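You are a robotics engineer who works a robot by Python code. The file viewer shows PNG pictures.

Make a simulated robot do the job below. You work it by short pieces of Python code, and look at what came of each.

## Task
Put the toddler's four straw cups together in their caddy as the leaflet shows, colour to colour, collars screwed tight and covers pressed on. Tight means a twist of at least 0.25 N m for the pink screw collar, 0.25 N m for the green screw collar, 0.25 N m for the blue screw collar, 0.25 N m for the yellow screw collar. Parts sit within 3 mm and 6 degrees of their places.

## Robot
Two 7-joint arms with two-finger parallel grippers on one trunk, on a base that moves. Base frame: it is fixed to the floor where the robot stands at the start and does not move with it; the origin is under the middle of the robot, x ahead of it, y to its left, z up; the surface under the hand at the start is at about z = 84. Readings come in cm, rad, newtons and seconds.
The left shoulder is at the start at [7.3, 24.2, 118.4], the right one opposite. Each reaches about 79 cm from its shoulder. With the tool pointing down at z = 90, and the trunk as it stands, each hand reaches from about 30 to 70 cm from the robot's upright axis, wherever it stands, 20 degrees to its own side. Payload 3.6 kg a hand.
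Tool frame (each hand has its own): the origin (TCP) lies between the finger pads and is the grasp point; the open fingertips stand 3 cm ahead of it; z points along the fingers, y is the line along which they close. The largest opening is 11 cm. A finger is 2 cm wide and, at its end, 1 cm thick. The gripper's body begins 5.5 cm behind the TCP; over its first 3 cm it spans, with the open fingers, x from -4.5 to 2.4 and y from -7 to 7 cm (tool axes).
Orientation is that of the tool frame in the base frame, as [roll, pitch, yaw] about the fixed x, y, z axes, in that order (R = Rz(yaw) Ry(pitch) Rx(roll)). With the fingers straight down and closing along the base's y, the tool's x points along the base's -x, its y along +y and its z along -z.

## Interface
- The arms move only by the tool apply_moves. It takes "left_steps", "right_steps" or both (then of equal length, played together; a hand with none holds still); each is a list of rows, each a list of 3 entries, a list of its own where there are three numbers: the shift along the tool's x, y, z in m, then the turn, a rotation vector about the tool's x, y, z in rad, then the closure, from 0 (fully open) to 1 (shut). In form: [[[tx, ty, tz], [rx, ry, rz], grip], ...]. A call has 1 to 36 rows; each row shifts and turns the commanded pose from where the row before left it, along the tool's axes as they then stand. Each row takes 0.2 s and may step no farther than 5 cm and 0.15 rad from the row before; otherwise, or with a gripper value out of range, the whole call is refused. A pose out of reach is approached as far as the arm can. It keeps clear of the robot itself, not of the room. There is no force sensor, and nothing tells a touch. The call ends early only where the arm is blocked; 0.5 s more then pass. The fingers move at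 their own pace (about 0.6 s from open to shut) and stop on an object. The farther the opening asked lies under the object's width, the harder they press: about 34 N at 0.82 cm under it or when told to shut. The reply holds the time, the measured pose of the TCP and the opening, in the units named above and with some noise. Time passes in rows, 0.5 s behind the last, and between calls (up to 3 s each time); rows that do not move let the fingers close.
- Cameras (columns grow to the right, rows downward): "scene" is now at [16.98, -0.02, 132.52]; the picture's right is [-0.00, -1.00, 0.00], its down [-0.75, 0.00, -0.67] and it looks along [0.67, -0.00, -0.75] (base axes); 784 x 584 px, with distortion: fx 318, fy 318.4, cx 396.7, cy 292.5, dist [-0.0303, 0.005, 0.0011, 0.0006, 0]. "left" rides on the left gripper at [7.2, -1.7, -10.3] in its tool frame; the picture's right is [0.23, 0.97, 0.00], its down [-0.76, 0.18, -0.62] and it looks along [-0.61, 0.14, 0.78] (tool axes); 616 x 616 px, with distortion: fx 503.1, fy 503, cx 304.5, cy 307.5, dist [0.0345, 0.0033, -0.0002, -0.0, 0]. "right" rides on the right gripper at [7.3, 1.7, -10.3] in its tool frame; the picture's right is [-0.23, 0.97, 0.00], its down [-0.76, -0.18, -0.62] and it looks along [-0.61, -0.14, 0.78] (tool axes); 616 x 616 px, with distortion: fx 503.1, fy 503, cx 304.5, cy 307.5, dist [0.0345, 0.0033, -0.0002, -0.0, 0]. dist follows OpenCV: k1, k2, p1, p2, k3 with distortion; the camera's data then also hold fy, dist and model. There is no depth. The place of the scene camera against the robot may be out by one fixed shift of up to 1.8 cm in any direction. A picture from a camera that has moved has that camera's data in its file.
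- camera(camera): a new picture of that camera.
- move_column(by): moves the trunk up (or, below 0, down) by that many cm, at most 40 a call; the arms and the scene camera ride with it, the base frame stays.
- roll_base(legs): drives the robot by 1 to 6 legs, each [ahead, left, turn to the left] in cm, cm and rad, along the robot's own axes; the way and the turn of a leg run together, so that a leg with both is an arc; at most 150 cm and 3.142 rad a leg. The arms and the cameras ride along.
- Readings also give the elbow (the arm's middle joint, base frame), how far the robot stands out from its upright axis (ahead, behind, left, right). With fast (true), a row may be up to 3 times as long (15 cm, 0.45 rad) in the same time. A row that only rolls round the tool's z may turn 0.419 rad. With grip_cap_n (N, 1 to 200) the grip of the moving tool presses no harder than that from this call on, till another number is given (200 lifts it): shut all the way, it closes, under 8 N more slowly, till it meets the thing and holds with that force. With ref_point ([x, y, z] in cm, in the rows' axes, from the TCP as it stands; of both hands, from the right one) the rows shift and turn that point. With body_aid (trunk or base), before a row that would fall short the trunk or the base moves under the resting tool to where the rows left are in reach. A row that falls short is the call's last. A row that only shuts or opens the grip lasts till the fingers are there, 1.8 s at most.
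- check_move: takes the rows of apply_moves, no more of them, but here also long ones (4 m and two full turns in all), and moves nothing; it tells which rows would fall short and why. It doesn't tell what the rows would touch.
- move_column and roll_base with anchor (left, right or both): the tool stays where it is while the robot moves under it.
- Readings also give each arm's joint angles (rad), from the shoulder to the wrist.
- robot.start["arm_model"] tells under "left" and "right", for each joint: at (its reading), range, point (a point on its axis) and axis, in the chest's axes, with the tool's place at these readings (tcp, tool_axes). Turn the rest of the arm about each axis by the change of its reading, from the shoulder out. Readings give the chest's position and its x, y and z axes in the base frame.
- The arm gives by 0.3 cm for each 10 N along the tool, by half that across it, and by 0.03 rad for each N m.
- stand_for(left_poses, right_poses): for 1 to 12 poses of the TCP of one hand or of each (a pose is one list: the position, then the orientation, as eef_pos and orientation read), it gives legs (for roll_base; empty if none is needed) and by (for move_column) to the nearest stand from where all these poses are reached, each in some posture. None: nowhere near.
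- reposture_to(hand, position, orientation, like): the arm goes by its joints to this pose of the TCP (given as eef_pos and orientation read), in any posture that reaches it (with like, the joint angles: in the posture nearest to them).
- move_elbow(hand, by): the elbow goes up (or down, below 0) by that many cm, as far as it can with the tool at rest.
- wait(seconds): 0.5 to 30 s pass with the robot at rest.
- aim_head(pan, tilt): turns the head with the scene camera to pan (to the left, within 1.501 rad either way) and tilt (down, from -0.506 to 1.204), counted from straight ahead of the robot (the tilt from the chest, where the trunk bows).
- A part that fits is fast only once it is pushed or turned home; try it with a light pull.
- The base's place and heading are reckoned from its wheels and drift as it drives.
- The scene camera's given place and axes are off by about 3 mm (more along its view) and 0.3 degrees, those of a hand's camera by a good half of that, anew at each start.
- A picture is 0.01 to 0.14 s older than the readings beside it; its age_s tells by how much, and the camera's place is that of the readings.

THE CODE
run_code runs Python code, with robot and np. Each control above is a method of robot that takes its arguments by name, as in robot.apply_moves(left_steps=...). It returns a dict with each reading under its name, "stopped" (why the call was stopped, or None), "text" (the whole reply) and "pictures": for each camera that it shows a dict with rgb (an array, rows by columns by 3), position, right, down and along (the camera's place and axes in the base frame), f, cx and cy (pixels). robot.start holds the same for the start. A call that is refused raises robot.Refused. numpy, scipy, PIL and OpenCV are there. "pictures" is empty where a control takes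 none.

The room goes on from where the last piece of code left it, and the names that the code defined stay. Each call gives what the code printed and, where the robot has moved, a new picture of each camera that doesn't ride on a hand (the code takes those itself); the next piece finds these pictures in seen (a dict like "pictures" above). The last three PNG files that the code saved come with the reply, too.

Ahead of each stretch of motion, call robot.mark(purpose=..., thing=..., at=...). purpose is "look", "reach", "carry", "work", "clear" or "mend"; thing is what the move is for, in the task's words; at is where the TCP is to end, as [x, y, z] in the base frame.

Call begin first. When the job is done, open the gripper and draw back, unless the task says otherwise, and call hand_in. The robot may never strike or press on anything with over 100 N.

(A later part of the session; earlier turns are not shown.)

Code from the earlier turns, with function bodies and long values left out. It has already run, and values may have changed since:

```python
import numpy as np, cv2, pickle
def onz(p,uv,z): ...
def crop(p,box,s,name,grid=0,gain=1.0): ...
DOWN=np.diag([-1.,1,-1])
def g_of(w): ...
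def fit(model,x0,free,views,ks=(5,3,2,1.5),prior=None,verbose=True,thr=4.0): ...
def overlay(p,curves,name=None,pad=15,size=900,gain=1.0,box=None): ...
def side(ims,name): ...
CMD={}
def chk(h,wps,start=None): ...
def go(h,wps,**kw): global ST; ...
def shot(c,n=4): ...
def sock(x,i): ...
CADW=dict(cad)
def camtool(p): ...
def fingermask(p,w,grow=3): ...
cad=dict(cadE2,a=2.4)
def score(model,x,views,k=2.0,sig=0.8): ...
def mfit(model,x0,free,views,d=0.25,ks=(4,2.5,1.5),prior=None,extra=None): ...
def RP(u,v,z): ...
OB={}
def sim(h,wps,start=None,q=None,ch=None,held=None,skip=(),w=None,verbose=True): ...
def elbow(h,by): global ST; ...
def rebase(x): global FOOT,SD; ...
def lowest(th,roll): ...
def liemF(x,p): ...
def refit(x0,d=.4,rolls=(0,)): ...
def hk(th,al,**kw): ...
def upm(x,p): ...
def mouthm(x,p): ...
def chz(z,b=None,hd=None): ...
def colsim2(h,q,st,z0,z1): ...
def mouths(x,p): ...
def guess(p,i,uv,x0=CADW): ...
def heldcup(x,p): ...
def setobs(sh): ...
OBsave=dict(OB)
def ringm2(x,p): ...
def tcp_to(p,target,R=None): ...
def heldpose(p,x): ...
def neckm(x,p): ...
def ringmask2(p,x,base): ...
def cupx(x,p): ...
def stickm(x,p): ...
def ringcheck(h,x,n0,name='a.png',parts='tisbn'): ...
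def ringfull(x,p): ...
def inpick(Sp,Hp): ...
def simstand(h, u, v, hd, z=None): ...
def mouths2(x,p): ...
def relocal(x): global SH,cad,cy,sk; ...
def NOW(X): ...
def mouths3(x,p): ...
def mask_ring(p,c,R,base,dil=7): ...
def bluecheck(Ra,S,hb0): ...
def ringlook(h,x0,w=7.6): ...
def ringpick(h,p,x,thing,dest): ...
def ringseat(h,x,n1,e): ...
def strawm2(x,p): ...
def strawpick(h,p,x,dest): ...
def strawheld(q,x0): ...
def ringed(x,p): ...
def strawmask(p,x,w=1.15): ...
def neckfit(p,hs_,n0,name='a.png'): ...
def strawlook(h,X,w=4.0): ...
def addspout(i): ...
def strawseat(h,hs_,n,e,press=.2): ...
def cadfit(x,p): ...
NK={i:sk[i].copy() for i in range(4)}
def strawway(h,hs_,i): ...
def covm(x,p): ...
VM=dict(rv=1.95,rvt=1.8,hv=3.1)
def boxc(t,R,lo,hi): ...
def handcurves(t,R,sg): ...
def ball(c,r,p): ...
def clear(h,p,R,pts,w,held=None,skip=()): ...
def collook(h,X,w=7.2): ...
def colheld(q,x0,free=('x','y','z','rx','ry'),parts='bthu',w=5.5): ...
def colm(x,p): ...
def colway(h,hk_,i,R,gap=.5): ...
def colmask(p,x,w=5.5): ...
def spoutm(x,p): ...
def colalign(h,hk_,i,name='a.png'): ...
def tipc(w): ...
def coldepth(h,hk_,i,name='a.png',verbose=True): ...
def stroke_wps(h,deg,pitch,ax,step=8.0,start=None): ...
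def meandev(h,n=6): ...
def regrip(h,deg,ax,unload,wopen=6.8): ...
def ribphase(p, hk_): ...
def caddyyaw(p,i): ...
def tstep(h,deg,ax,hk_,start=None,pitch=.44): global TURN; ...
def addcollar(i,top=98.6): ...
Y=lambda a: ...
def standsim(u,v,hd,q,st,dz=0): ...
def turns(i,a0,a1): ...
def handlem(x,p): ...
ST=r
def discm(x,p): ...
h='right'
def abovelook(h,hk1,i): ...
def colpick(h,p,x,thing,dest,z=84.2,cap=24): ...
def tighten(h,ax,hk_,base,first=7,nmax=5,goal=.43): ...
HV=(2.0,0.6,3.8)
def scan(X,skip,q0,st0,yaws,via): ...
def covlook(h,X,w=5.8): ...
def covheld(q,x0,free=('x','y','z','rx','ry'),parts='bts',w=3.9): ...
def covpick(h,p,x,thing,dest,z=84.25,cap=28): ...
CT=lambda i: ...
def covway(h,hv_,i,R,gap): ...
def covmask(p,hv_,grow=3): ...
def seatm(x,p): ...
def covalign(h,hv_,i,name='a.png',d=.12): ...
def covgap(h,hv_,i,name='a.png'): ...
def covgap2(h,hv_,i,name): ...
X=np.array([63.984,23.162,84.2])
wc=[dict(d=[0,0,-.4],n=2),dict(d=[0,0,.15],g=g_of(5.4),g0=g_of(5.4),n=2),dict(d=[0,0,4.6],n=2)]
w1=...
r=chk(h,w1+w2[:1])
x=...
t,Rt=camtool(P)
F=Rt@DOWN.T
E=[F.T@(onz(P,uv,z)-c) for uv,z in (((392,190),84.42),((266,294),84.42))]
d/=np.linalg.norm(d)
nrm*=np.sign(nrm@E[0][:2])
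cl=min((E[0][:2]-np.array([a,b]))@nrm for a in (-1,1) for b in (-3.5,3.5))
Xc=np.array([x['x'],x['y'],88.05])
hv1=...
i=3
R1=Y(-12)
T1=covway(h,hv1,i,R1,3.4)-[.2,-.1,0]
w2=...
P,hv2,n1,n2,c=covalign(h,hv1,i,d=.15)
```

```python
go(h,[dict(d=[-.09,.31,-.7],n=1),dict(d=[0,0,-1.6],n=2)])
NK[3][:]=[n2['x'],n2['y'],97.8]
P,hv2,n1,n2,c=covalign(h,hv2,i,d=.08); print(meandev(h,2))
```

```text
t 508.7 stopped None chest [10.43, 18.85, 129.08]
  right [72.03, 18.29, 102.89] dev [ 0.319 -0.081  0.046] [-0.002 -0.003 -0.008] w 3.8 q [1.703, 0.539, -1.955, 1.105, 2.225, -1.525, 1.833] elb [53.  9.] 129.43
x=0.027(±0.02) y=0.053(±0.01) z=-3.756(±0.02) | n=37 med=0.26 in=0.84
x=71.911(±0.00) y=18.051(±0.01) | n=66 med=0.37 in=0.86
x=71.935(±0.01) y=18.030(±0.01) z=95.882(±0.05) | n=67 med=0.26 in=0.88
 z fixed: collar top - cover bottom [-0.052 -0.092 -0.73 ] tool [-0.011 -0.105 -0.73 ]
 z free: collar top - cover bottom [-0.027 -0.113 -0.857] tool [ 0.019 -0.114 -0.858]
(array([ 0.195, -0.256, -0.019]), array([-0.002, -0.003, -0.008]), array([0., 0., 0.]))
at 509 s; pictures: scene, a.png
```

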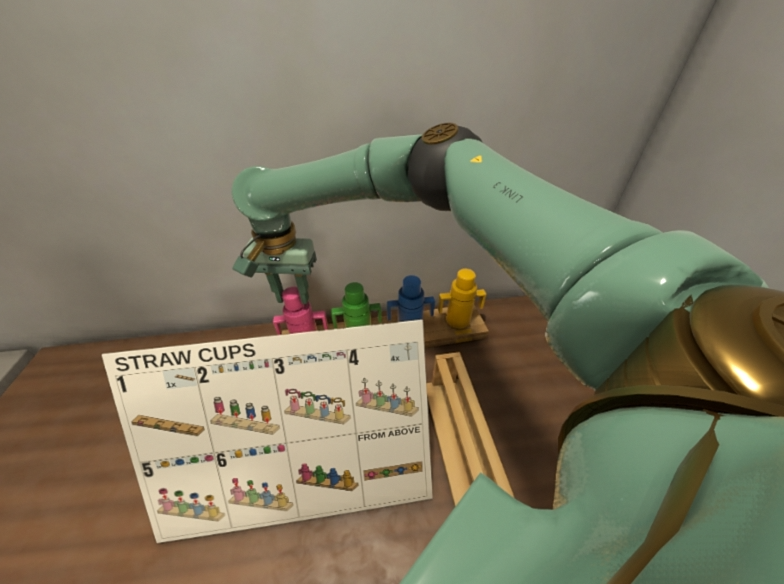

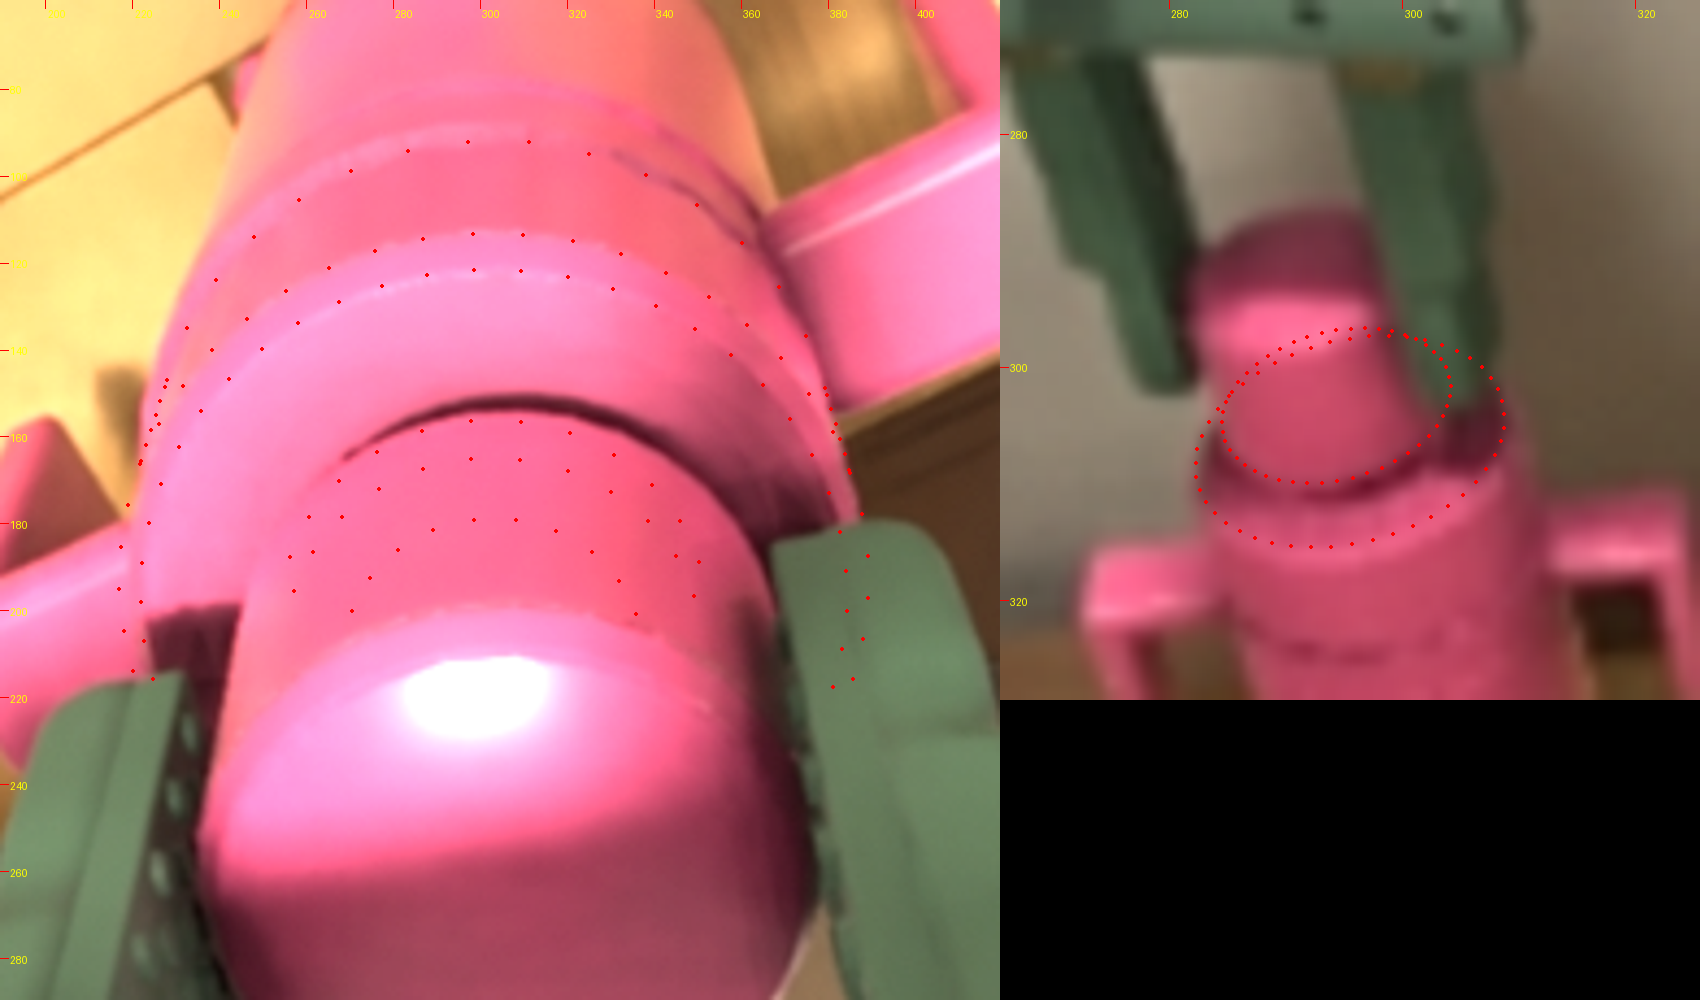

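```python
robot.mark(purpose="work",thing="pink cover",at=[float(v) for v in CMD[h][0]-[0,0,.8]])
hvA=dict(hv1,x=.02,y=.057,z=-3.74)
go(h,[dict(d=[-.04,-.09,-.25],n=1),dict(d=[0,0,-.35],n=1),dict(d=[0,0,-.8],n=3)])
P1,S1,g1=covgap2(h,hvA,i,'b.png')
if g1<.12:
    dz=meandev(h,2)[0][2]; go(h,[dict(d=[0,0,float(np.clip(dz,.4,.8))+.36],n=3)])
    P2,S2,g2=covgap2(h,hvA,i,'a.png')
```

```text
t 510.0 stopped None chest [10.12, 18.9, 128.84]
  right [71.87, 18.19, 102.18] dev [ 0.199 -0.091  0.736] [ 0.001 -0.002 -0.008] w 3.8 q [1.705, 0.532, -1.986, 1.096, 2.234, -1.491, 1.808] elb [53.  9.] 129.37
x=-0.051(±0.02) y=0.083(±0.01) z=-3.661(±0.02) | n=24 med=0.13 in=1.00
 gap if coaxial 0.00; collar z 96.01 (map 96.01); dev [ 0.2  -0.21  0.64] [ 0.001 -0.002 -0.007]
t 510.9 stopped None chest [10.21, 18.99, 128.92]
  right [71.84, 18.13, 102.47] dev [ 0.169 -0.151  0.029] [ 0.001 -0.    -0.009] w 3.8 q [1.716, 0.536, -1.984, 1.105, 2.241, -1.503, 1.819] elb [53.  8.] 129.86
x=-0.045(±0.02) y=0.079(±0.01) z=-3.670(±0.02) | n=25 med=0.12 in=1.00
 gap if coaxial -0.00; collar z 96.36 (map 96.01); dev [ 0.2  -0.16 -0.01] [-0.    -0.    -0.008]
at 511 s; pictures: scene, b.png, a.png
```

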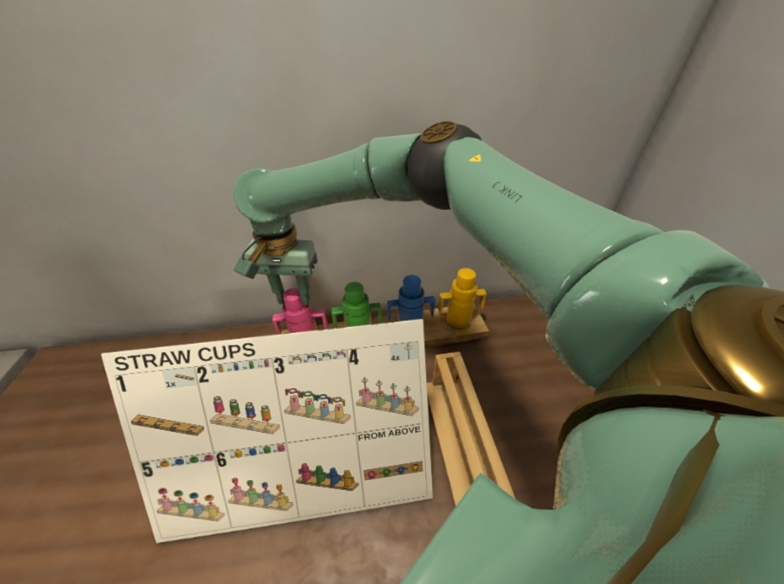

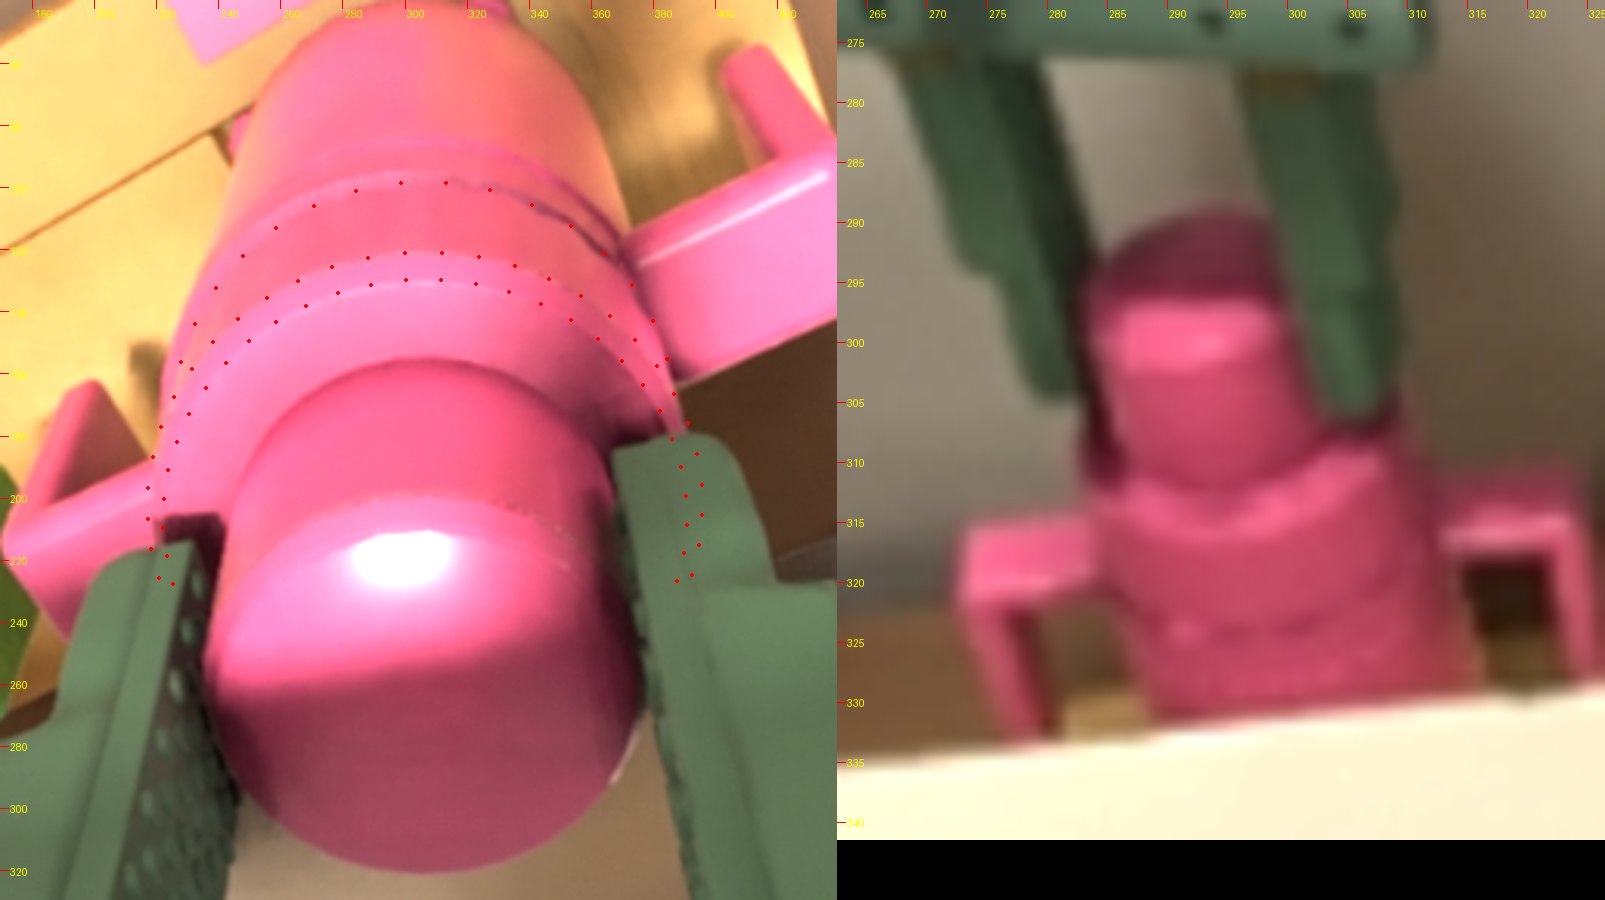

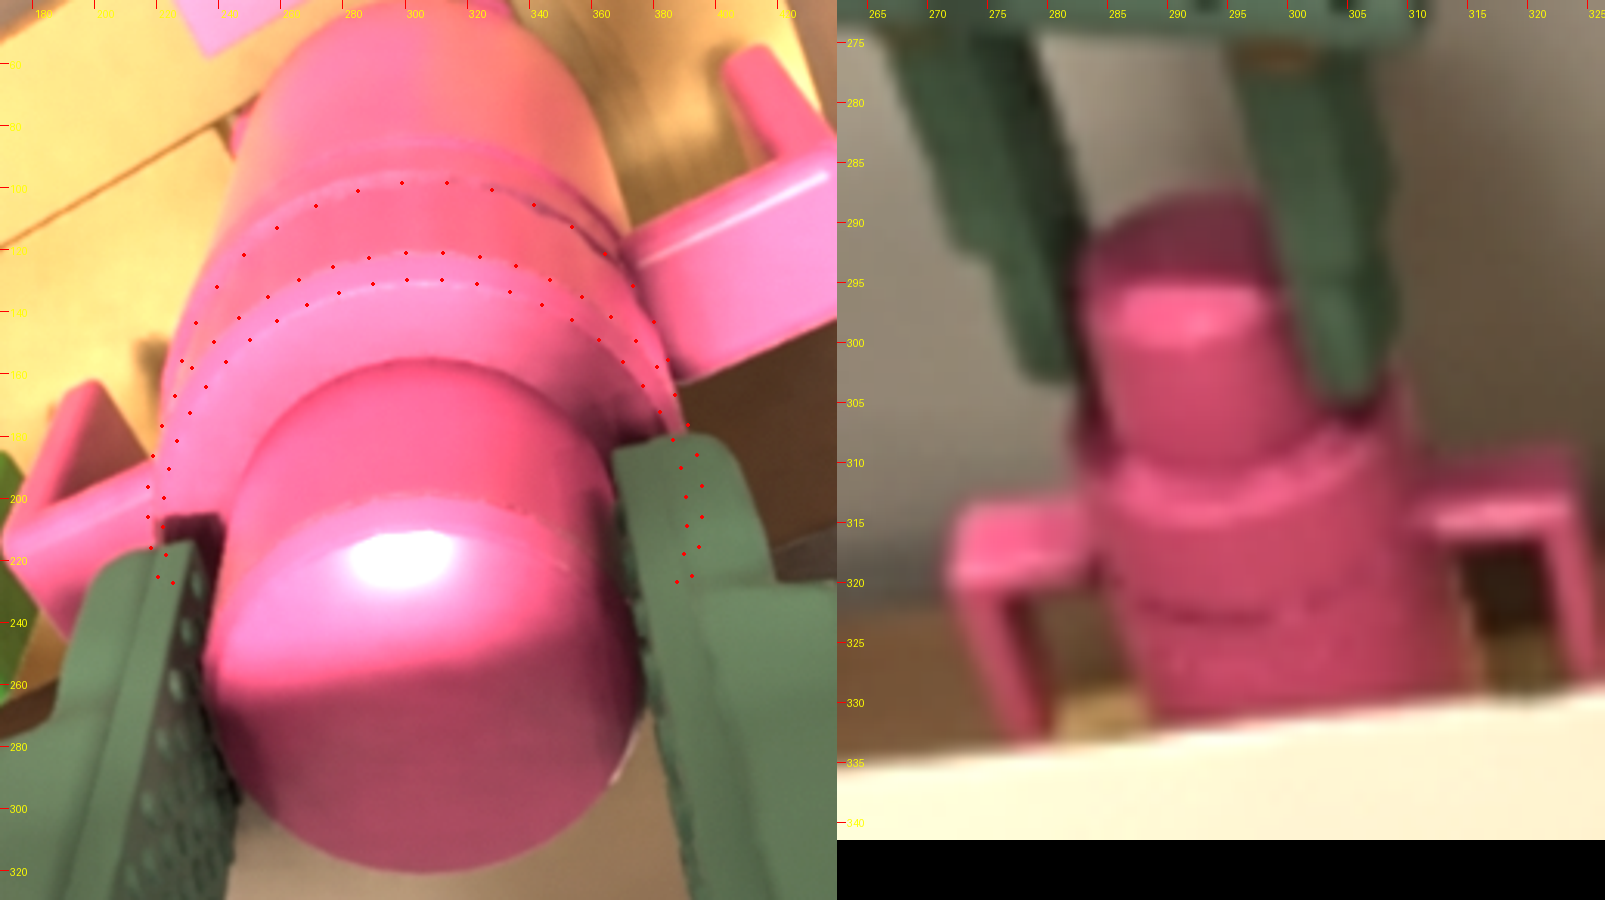

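```python
addcollar(3,101.2)
wc=[dict(d=[0,0,-.58],n=2),dict(d=[0,0,.15],g=g_of(5.8),g0=g_of(5.8),n=2),dict(d=[0,0,5],n=2),dict(p=RP(63,25,115),R=Y(-5),g=0),dict(p=RP(58,14,122),R=Y(0))]
_=sim(h,wc[2:],w=5.8); r=chk(h,wc)
if 'every row' in r['text']:
    go(h,wc[:1])
    robot.mark(purpose="clear",thing="pink cover",at=[float(v) for v in RP(58,14,122)])
    go(h,wc[1:])
    P=shot(h,6); S=shot('scene',6); crop(P,(0,0,616,400),2.6,'a.png',50,1.1); crop(S,(240,230,540,380),5.3,'b.png',20,1.2)
```

```text
[66.2 32.9] 107.4 err 0.0 lim 0.55 q6min 1.52 q [ 1.81  0.55 -1.98  1.14  2.31 -1.6   1.86] elb [53.  8.] 132 col3:fing=0.8 spout3:fing=2.1 cup3:fing=2.9
[63. 25.] 115.0 err 0.0 lim 0.48 q6min 1.61 q [ 2.04  0.84 -2.    1.55  2.38 -1.75  1.91] elb [52. -2.] 137 col3:fing=4.2 spout3:fing=5.1
[58. 14.] 122.0 err 0.0 lim 0.29 q6min 1.77 q [ 2.36  1.19 -2.05  1.9   2.57 -2.06  2.01] elb [ 48. -13.] 137 
13 rows: every row is in reach
t 511.5 stopped None chest [10.19, 18.99, 128.93]
  right [71.84, 18.15, 102.13] dev [ 0.169 -0.131  0.269] [ 0.001 -0.    -0.009] w 3.8 q [1.705, 0.532, -1.983, 1.098, 2.236, -1.497, 1.812] elb [53.  8.] 129.25
t 514.4 stopped None chest [10.15, 18.77, 129.15]
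  right [59.66, 1.47, 122.09] dev [ 0.014 -0.061  0.09 ] [ 0.004 -0.007 -0.009] w 11.01 q [2.351, 1.19, -2.039, 1.913, 2.559, -2.054, 2.023] elb [ 48. -13.] 137.16
at 514 s; pictures: scene, a.png, b.png
```

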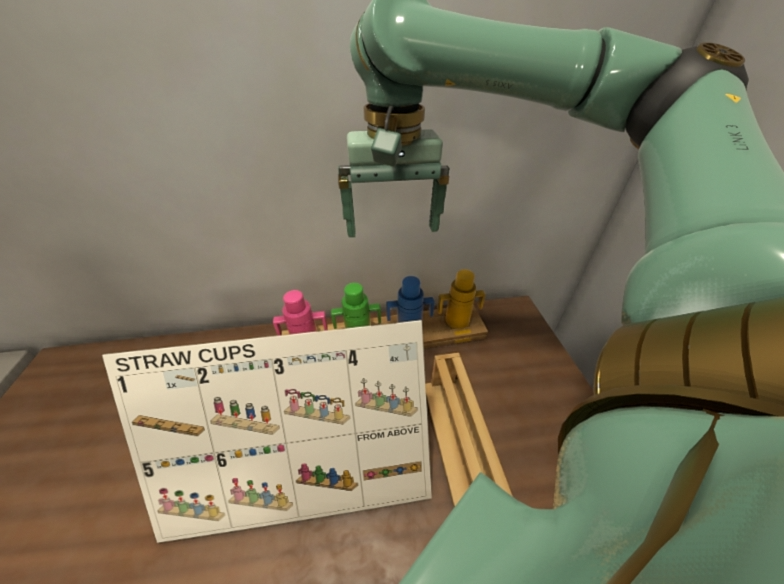

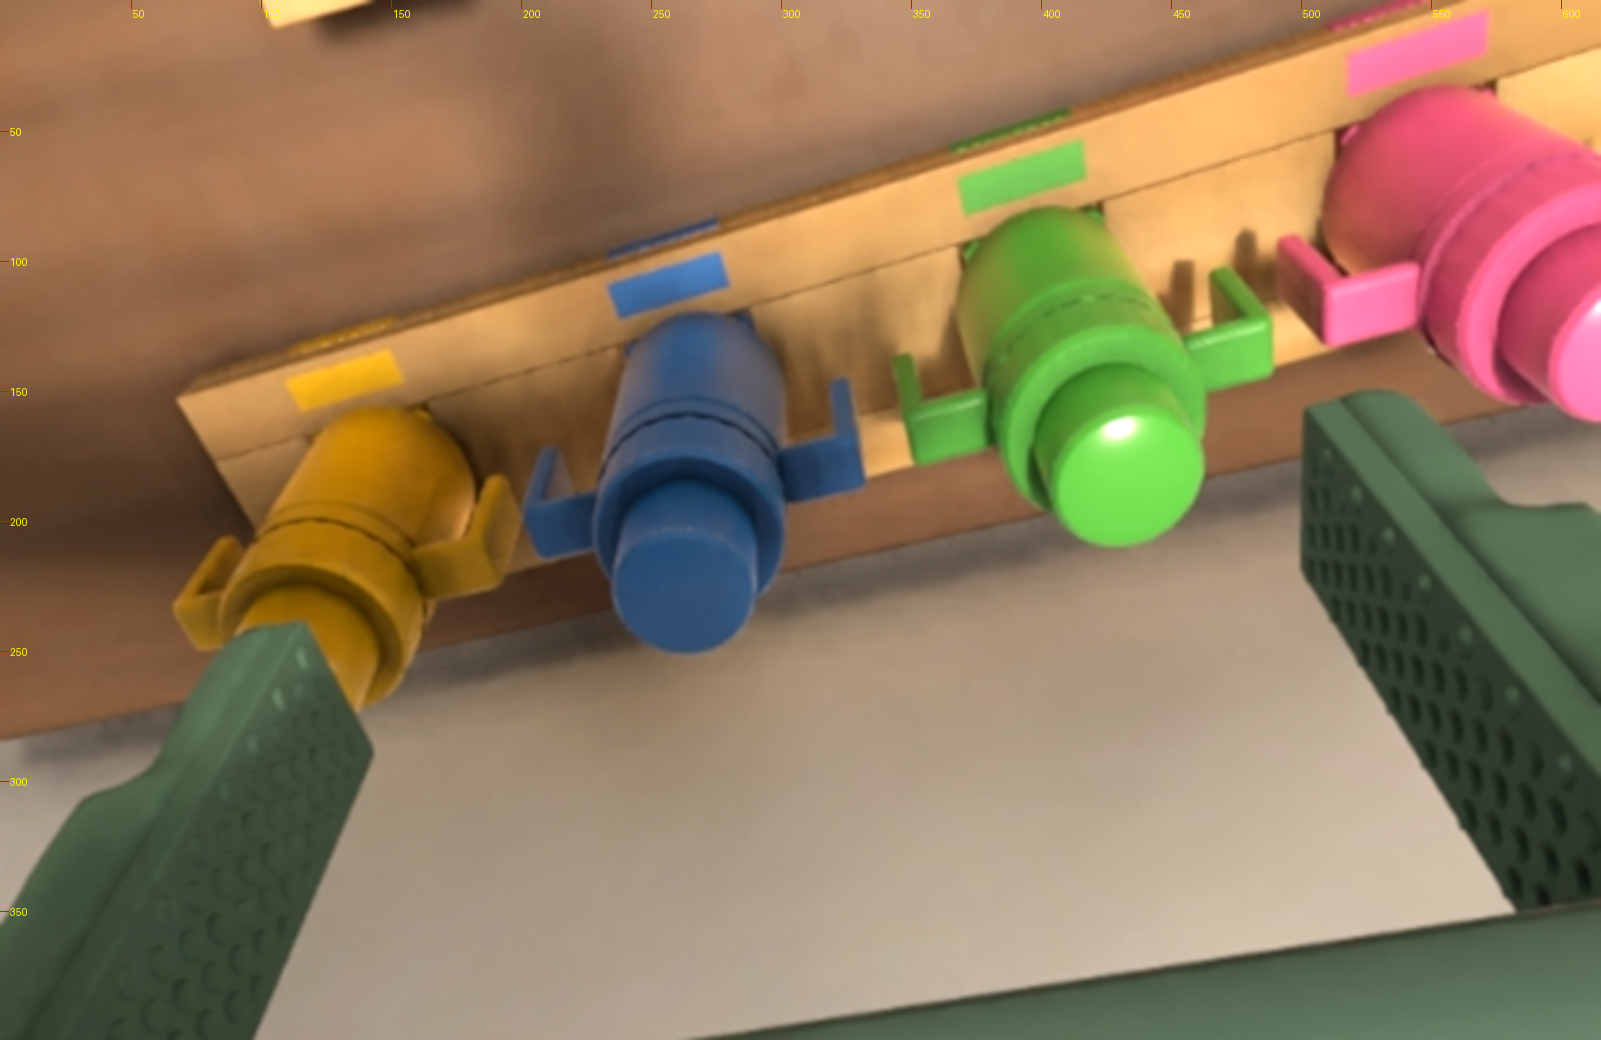

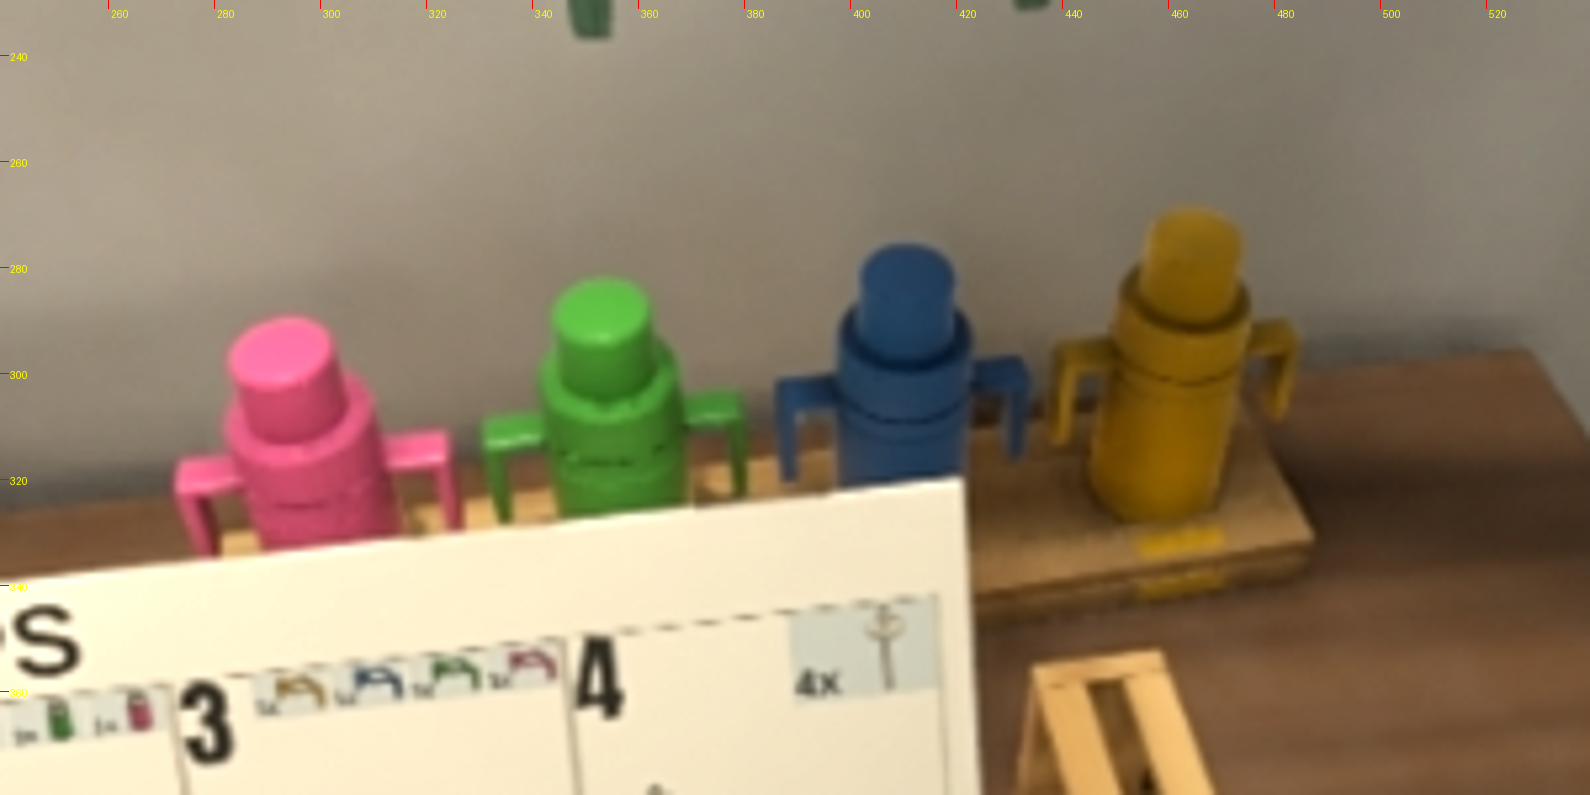

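```python
P['mask']=fingermask(P,11); P['vparts']='ts'; S['vparts']='ts'; P['sticks']=[0,1,2,3]
xc=mfit(stickm,cad,['x','y','yaw'],[P],d=.15,ks=(5,3,2,1.5)); print('caddy yaw',xc['yaw'],'start',CADW['yaw'])
cv=[]; cs=[]
for i in range(4):
    C=CT(i); xs=fit(covm,dict(VM,x=C[0],y=C[1],z=98.1),['x','y'],[S],ks=(3,2,1.5),verbose=False)
    xv=fit(covm,xs,['x','y','z'],[S,P],ks=(5,3,2,1.5),verbose=False)
    best=None
    for dy in (-4,0,4):
        xr=fit(handlem,dict(x=xv['x'],y=xv['y'],z=95.75,yaw=xc['yaw']+90+dy),['x','y','yaw'] if i<3 else ['yaw'],[P],ks=(4,2.5,1.5),verbose=False); sc=score(handlem,xr,[P])
        if best is None or sc>best[0]: best=(sc,xr)
    xr=best[1]; print(i,'cover bottom z',round(xv['z'],2),'off socket',np.round(np.array([xv['x'],xv['y']])-sock(xc,i)[:2],2),'handles vs caddy',round(xr['yaw']-90-xc['yaw'],1))
    cv+=covm(xv,P)+handlem(xr,P); cs+=covm(xv,S)
overlay(P,cv+stickm(xc,P),'a.png',size=1600,box=(0,0,616,300),gain=1.2)
print(ST['left_gripper_width'],ST['right_gripper_width'],ST['left_eef_pos'],ST['right_eef_pos'])
```

```text
x=68.627(±0.01) y=0.036(±0.01) yaw=-10.617(±0.04) | n=153 med=0.20 in=0.81
caddy yaw -10.617408160970996 start -9.826582112709476
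0 cover bottom z 98.78 off socket [-0.38  0.94] handles vs caddy 2.6
1 cover bottom z 98.52 off socket [-0.15  0.27] handles vs caddy -2.1
2 cover bottom z 98.3 off socket [-0.15  0.15] handles vs caddy -0.2
3 cover bottom z 97.96 off socket [0.19 0.32] handles vs caddy -3.0
6.96 11.01 [21.83, 65.88, 118.91] [59.66, 1.47, 122.09]
at 514 s; pictures: a.png
```

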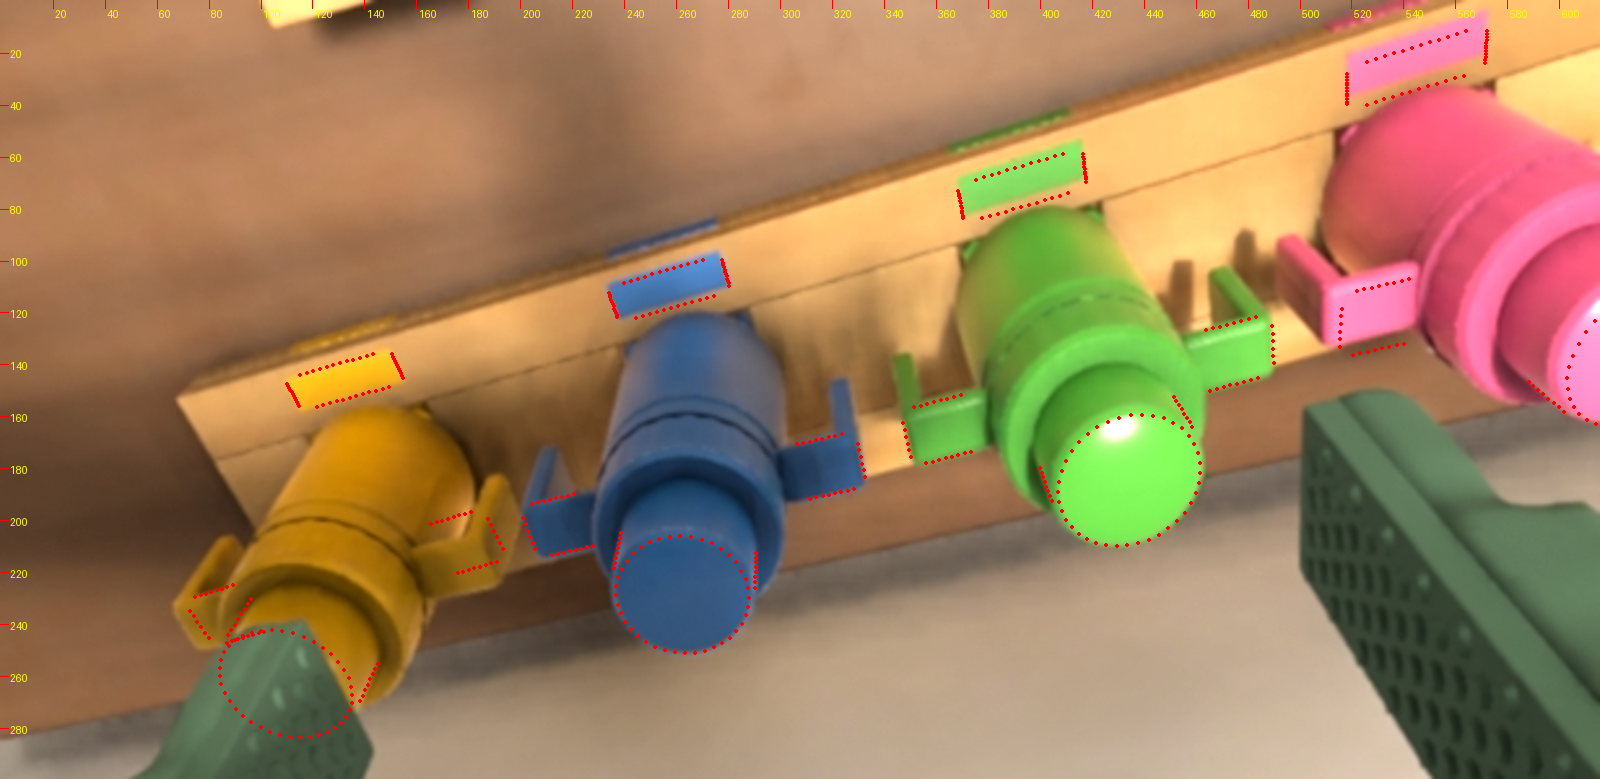

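```python
ims=[]
def hfit(p,i,x0,y0,yawc):
    best=None
    for dy in (-4,0,4):
        xr=mfit(handlem,dict(x=x0,y=y0,z=95.85,yaw=yawc+90+dy),['x','y','yaw'],[p],d=.2,ks=(4,2.5,1.5)); sc=score(handlem,xr,[p])
        if best is None or sc>best[0]: best=(sc,xr)
    return best[1]
import io,contextlib
with contextlib.redirect_stdout(io.StringIO()):
    a=onz(P,(196,216),95.5); b=onz(P,(71,240),95.5); m=(a+b)/2
    P['sticks']=[0,1]; xa=mfit(stickm,cad,['x','y','yaw'],[P],d=.3,ks=(5,3,2,1.5)); P['sticks']=[2,3]; xb=mfit(stickm,cad,['x','y','yaw'],[P],d=.3,ks=(5,3,2,1.5))
    xr=hfit(P,0,m[0],m[1],xa['yaw'])
    t,R=camtool(P2); P2['mask']=covmask(P2,hvA); xp=hfit(P2,3,t[0],t[1],xa['yaw'])
print('caddy yaw',xa['yaw'],xb['yaw'],'yellow handles',xr['yaw']-90-xa['yaw'],'pink handles',xp['yaw']-90-xb['yaw'])
for i in range(4):
    C=CT(i); xs=mfit(covm,dict(VM,x=C[0],y=C[1],z=98.1),['x','y'],[S],d=.15,ks=(3,2,1.5)); print(i,'cover from socket (scene)',np.round(np.array([xs['x'],xs['y']])-sock(xa if i<2 else xb,i)[:2],2))
side([overlay(P,handlem(xr,P)+stickm(xa,dict(P,sticks=[0,1])),size=900,box=(40,90,300,280),gain=1.3),overlay(P2,handlem(xp,P2),size=800,box=(120,0,500,300),gain=1.1)],'a.png')
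```

```text
caddy yaw -9.97237407417599 -9.946400940664633 yellow handles -3.6294903218691825 pink handles -1.9500574611387815
x=65.660(±0.04) y=-17.277(±0.04) | n=50 med=0.18 in=0.92
0 cover from socket (scene) [0.34 0.34]
x=67.787(±0.05) y=-5.538(±0.03) | n=47 med=0.16 in=0.87
1 cover from socket (scene) [0.39 0.26]
x=69.844(±0.05) y=6.295(±0.03) | n=56 med=0.26 in=1.00
2 cover from socket (scene) [0.36 0.26]
x=71.934(±0.09) y=18.044(±0.02) | n=56 med=0.29 in=0.96
3 cover from socket (scene) [0.37 0.19]
at 514 s; pictures: a.png
```

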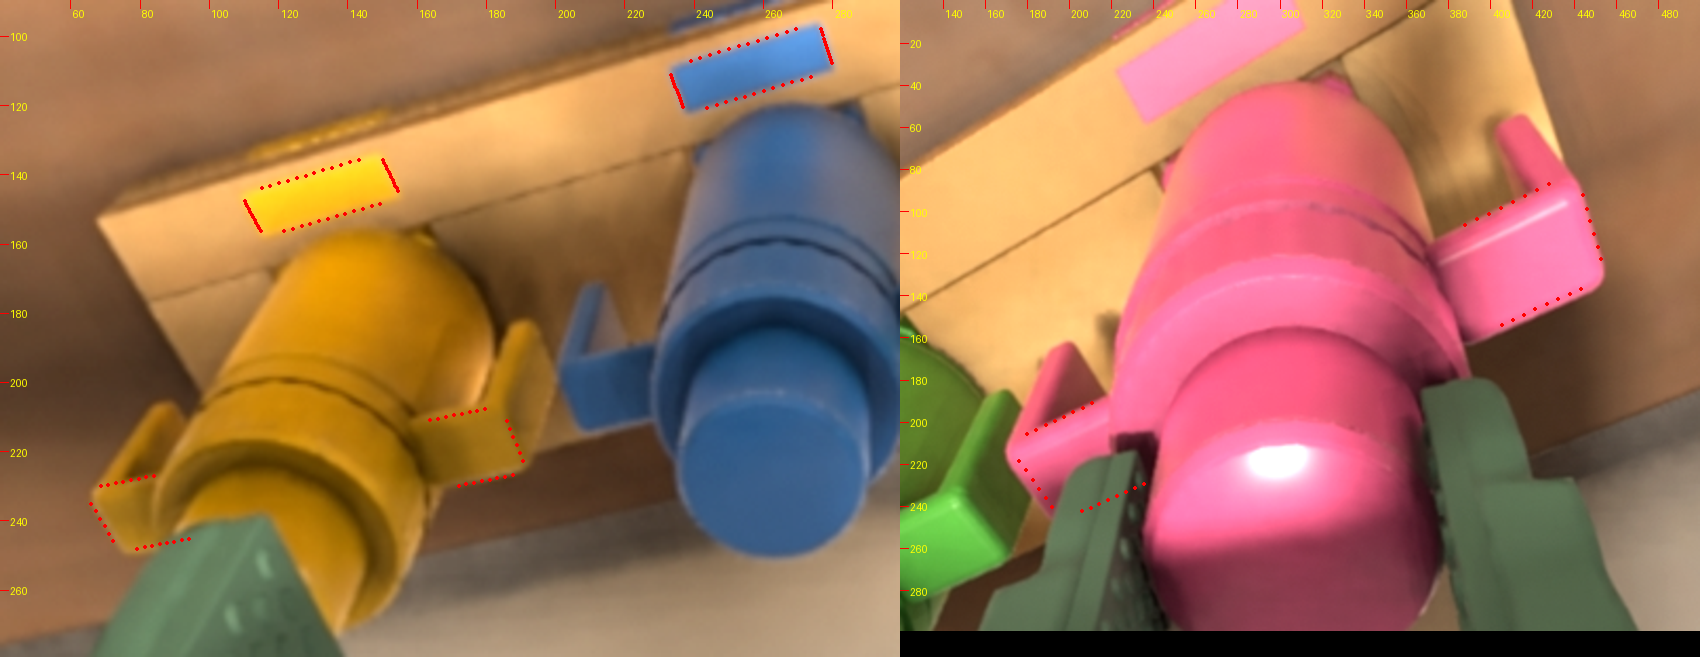

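Request:
hand_in()

```text
Handed in.
```

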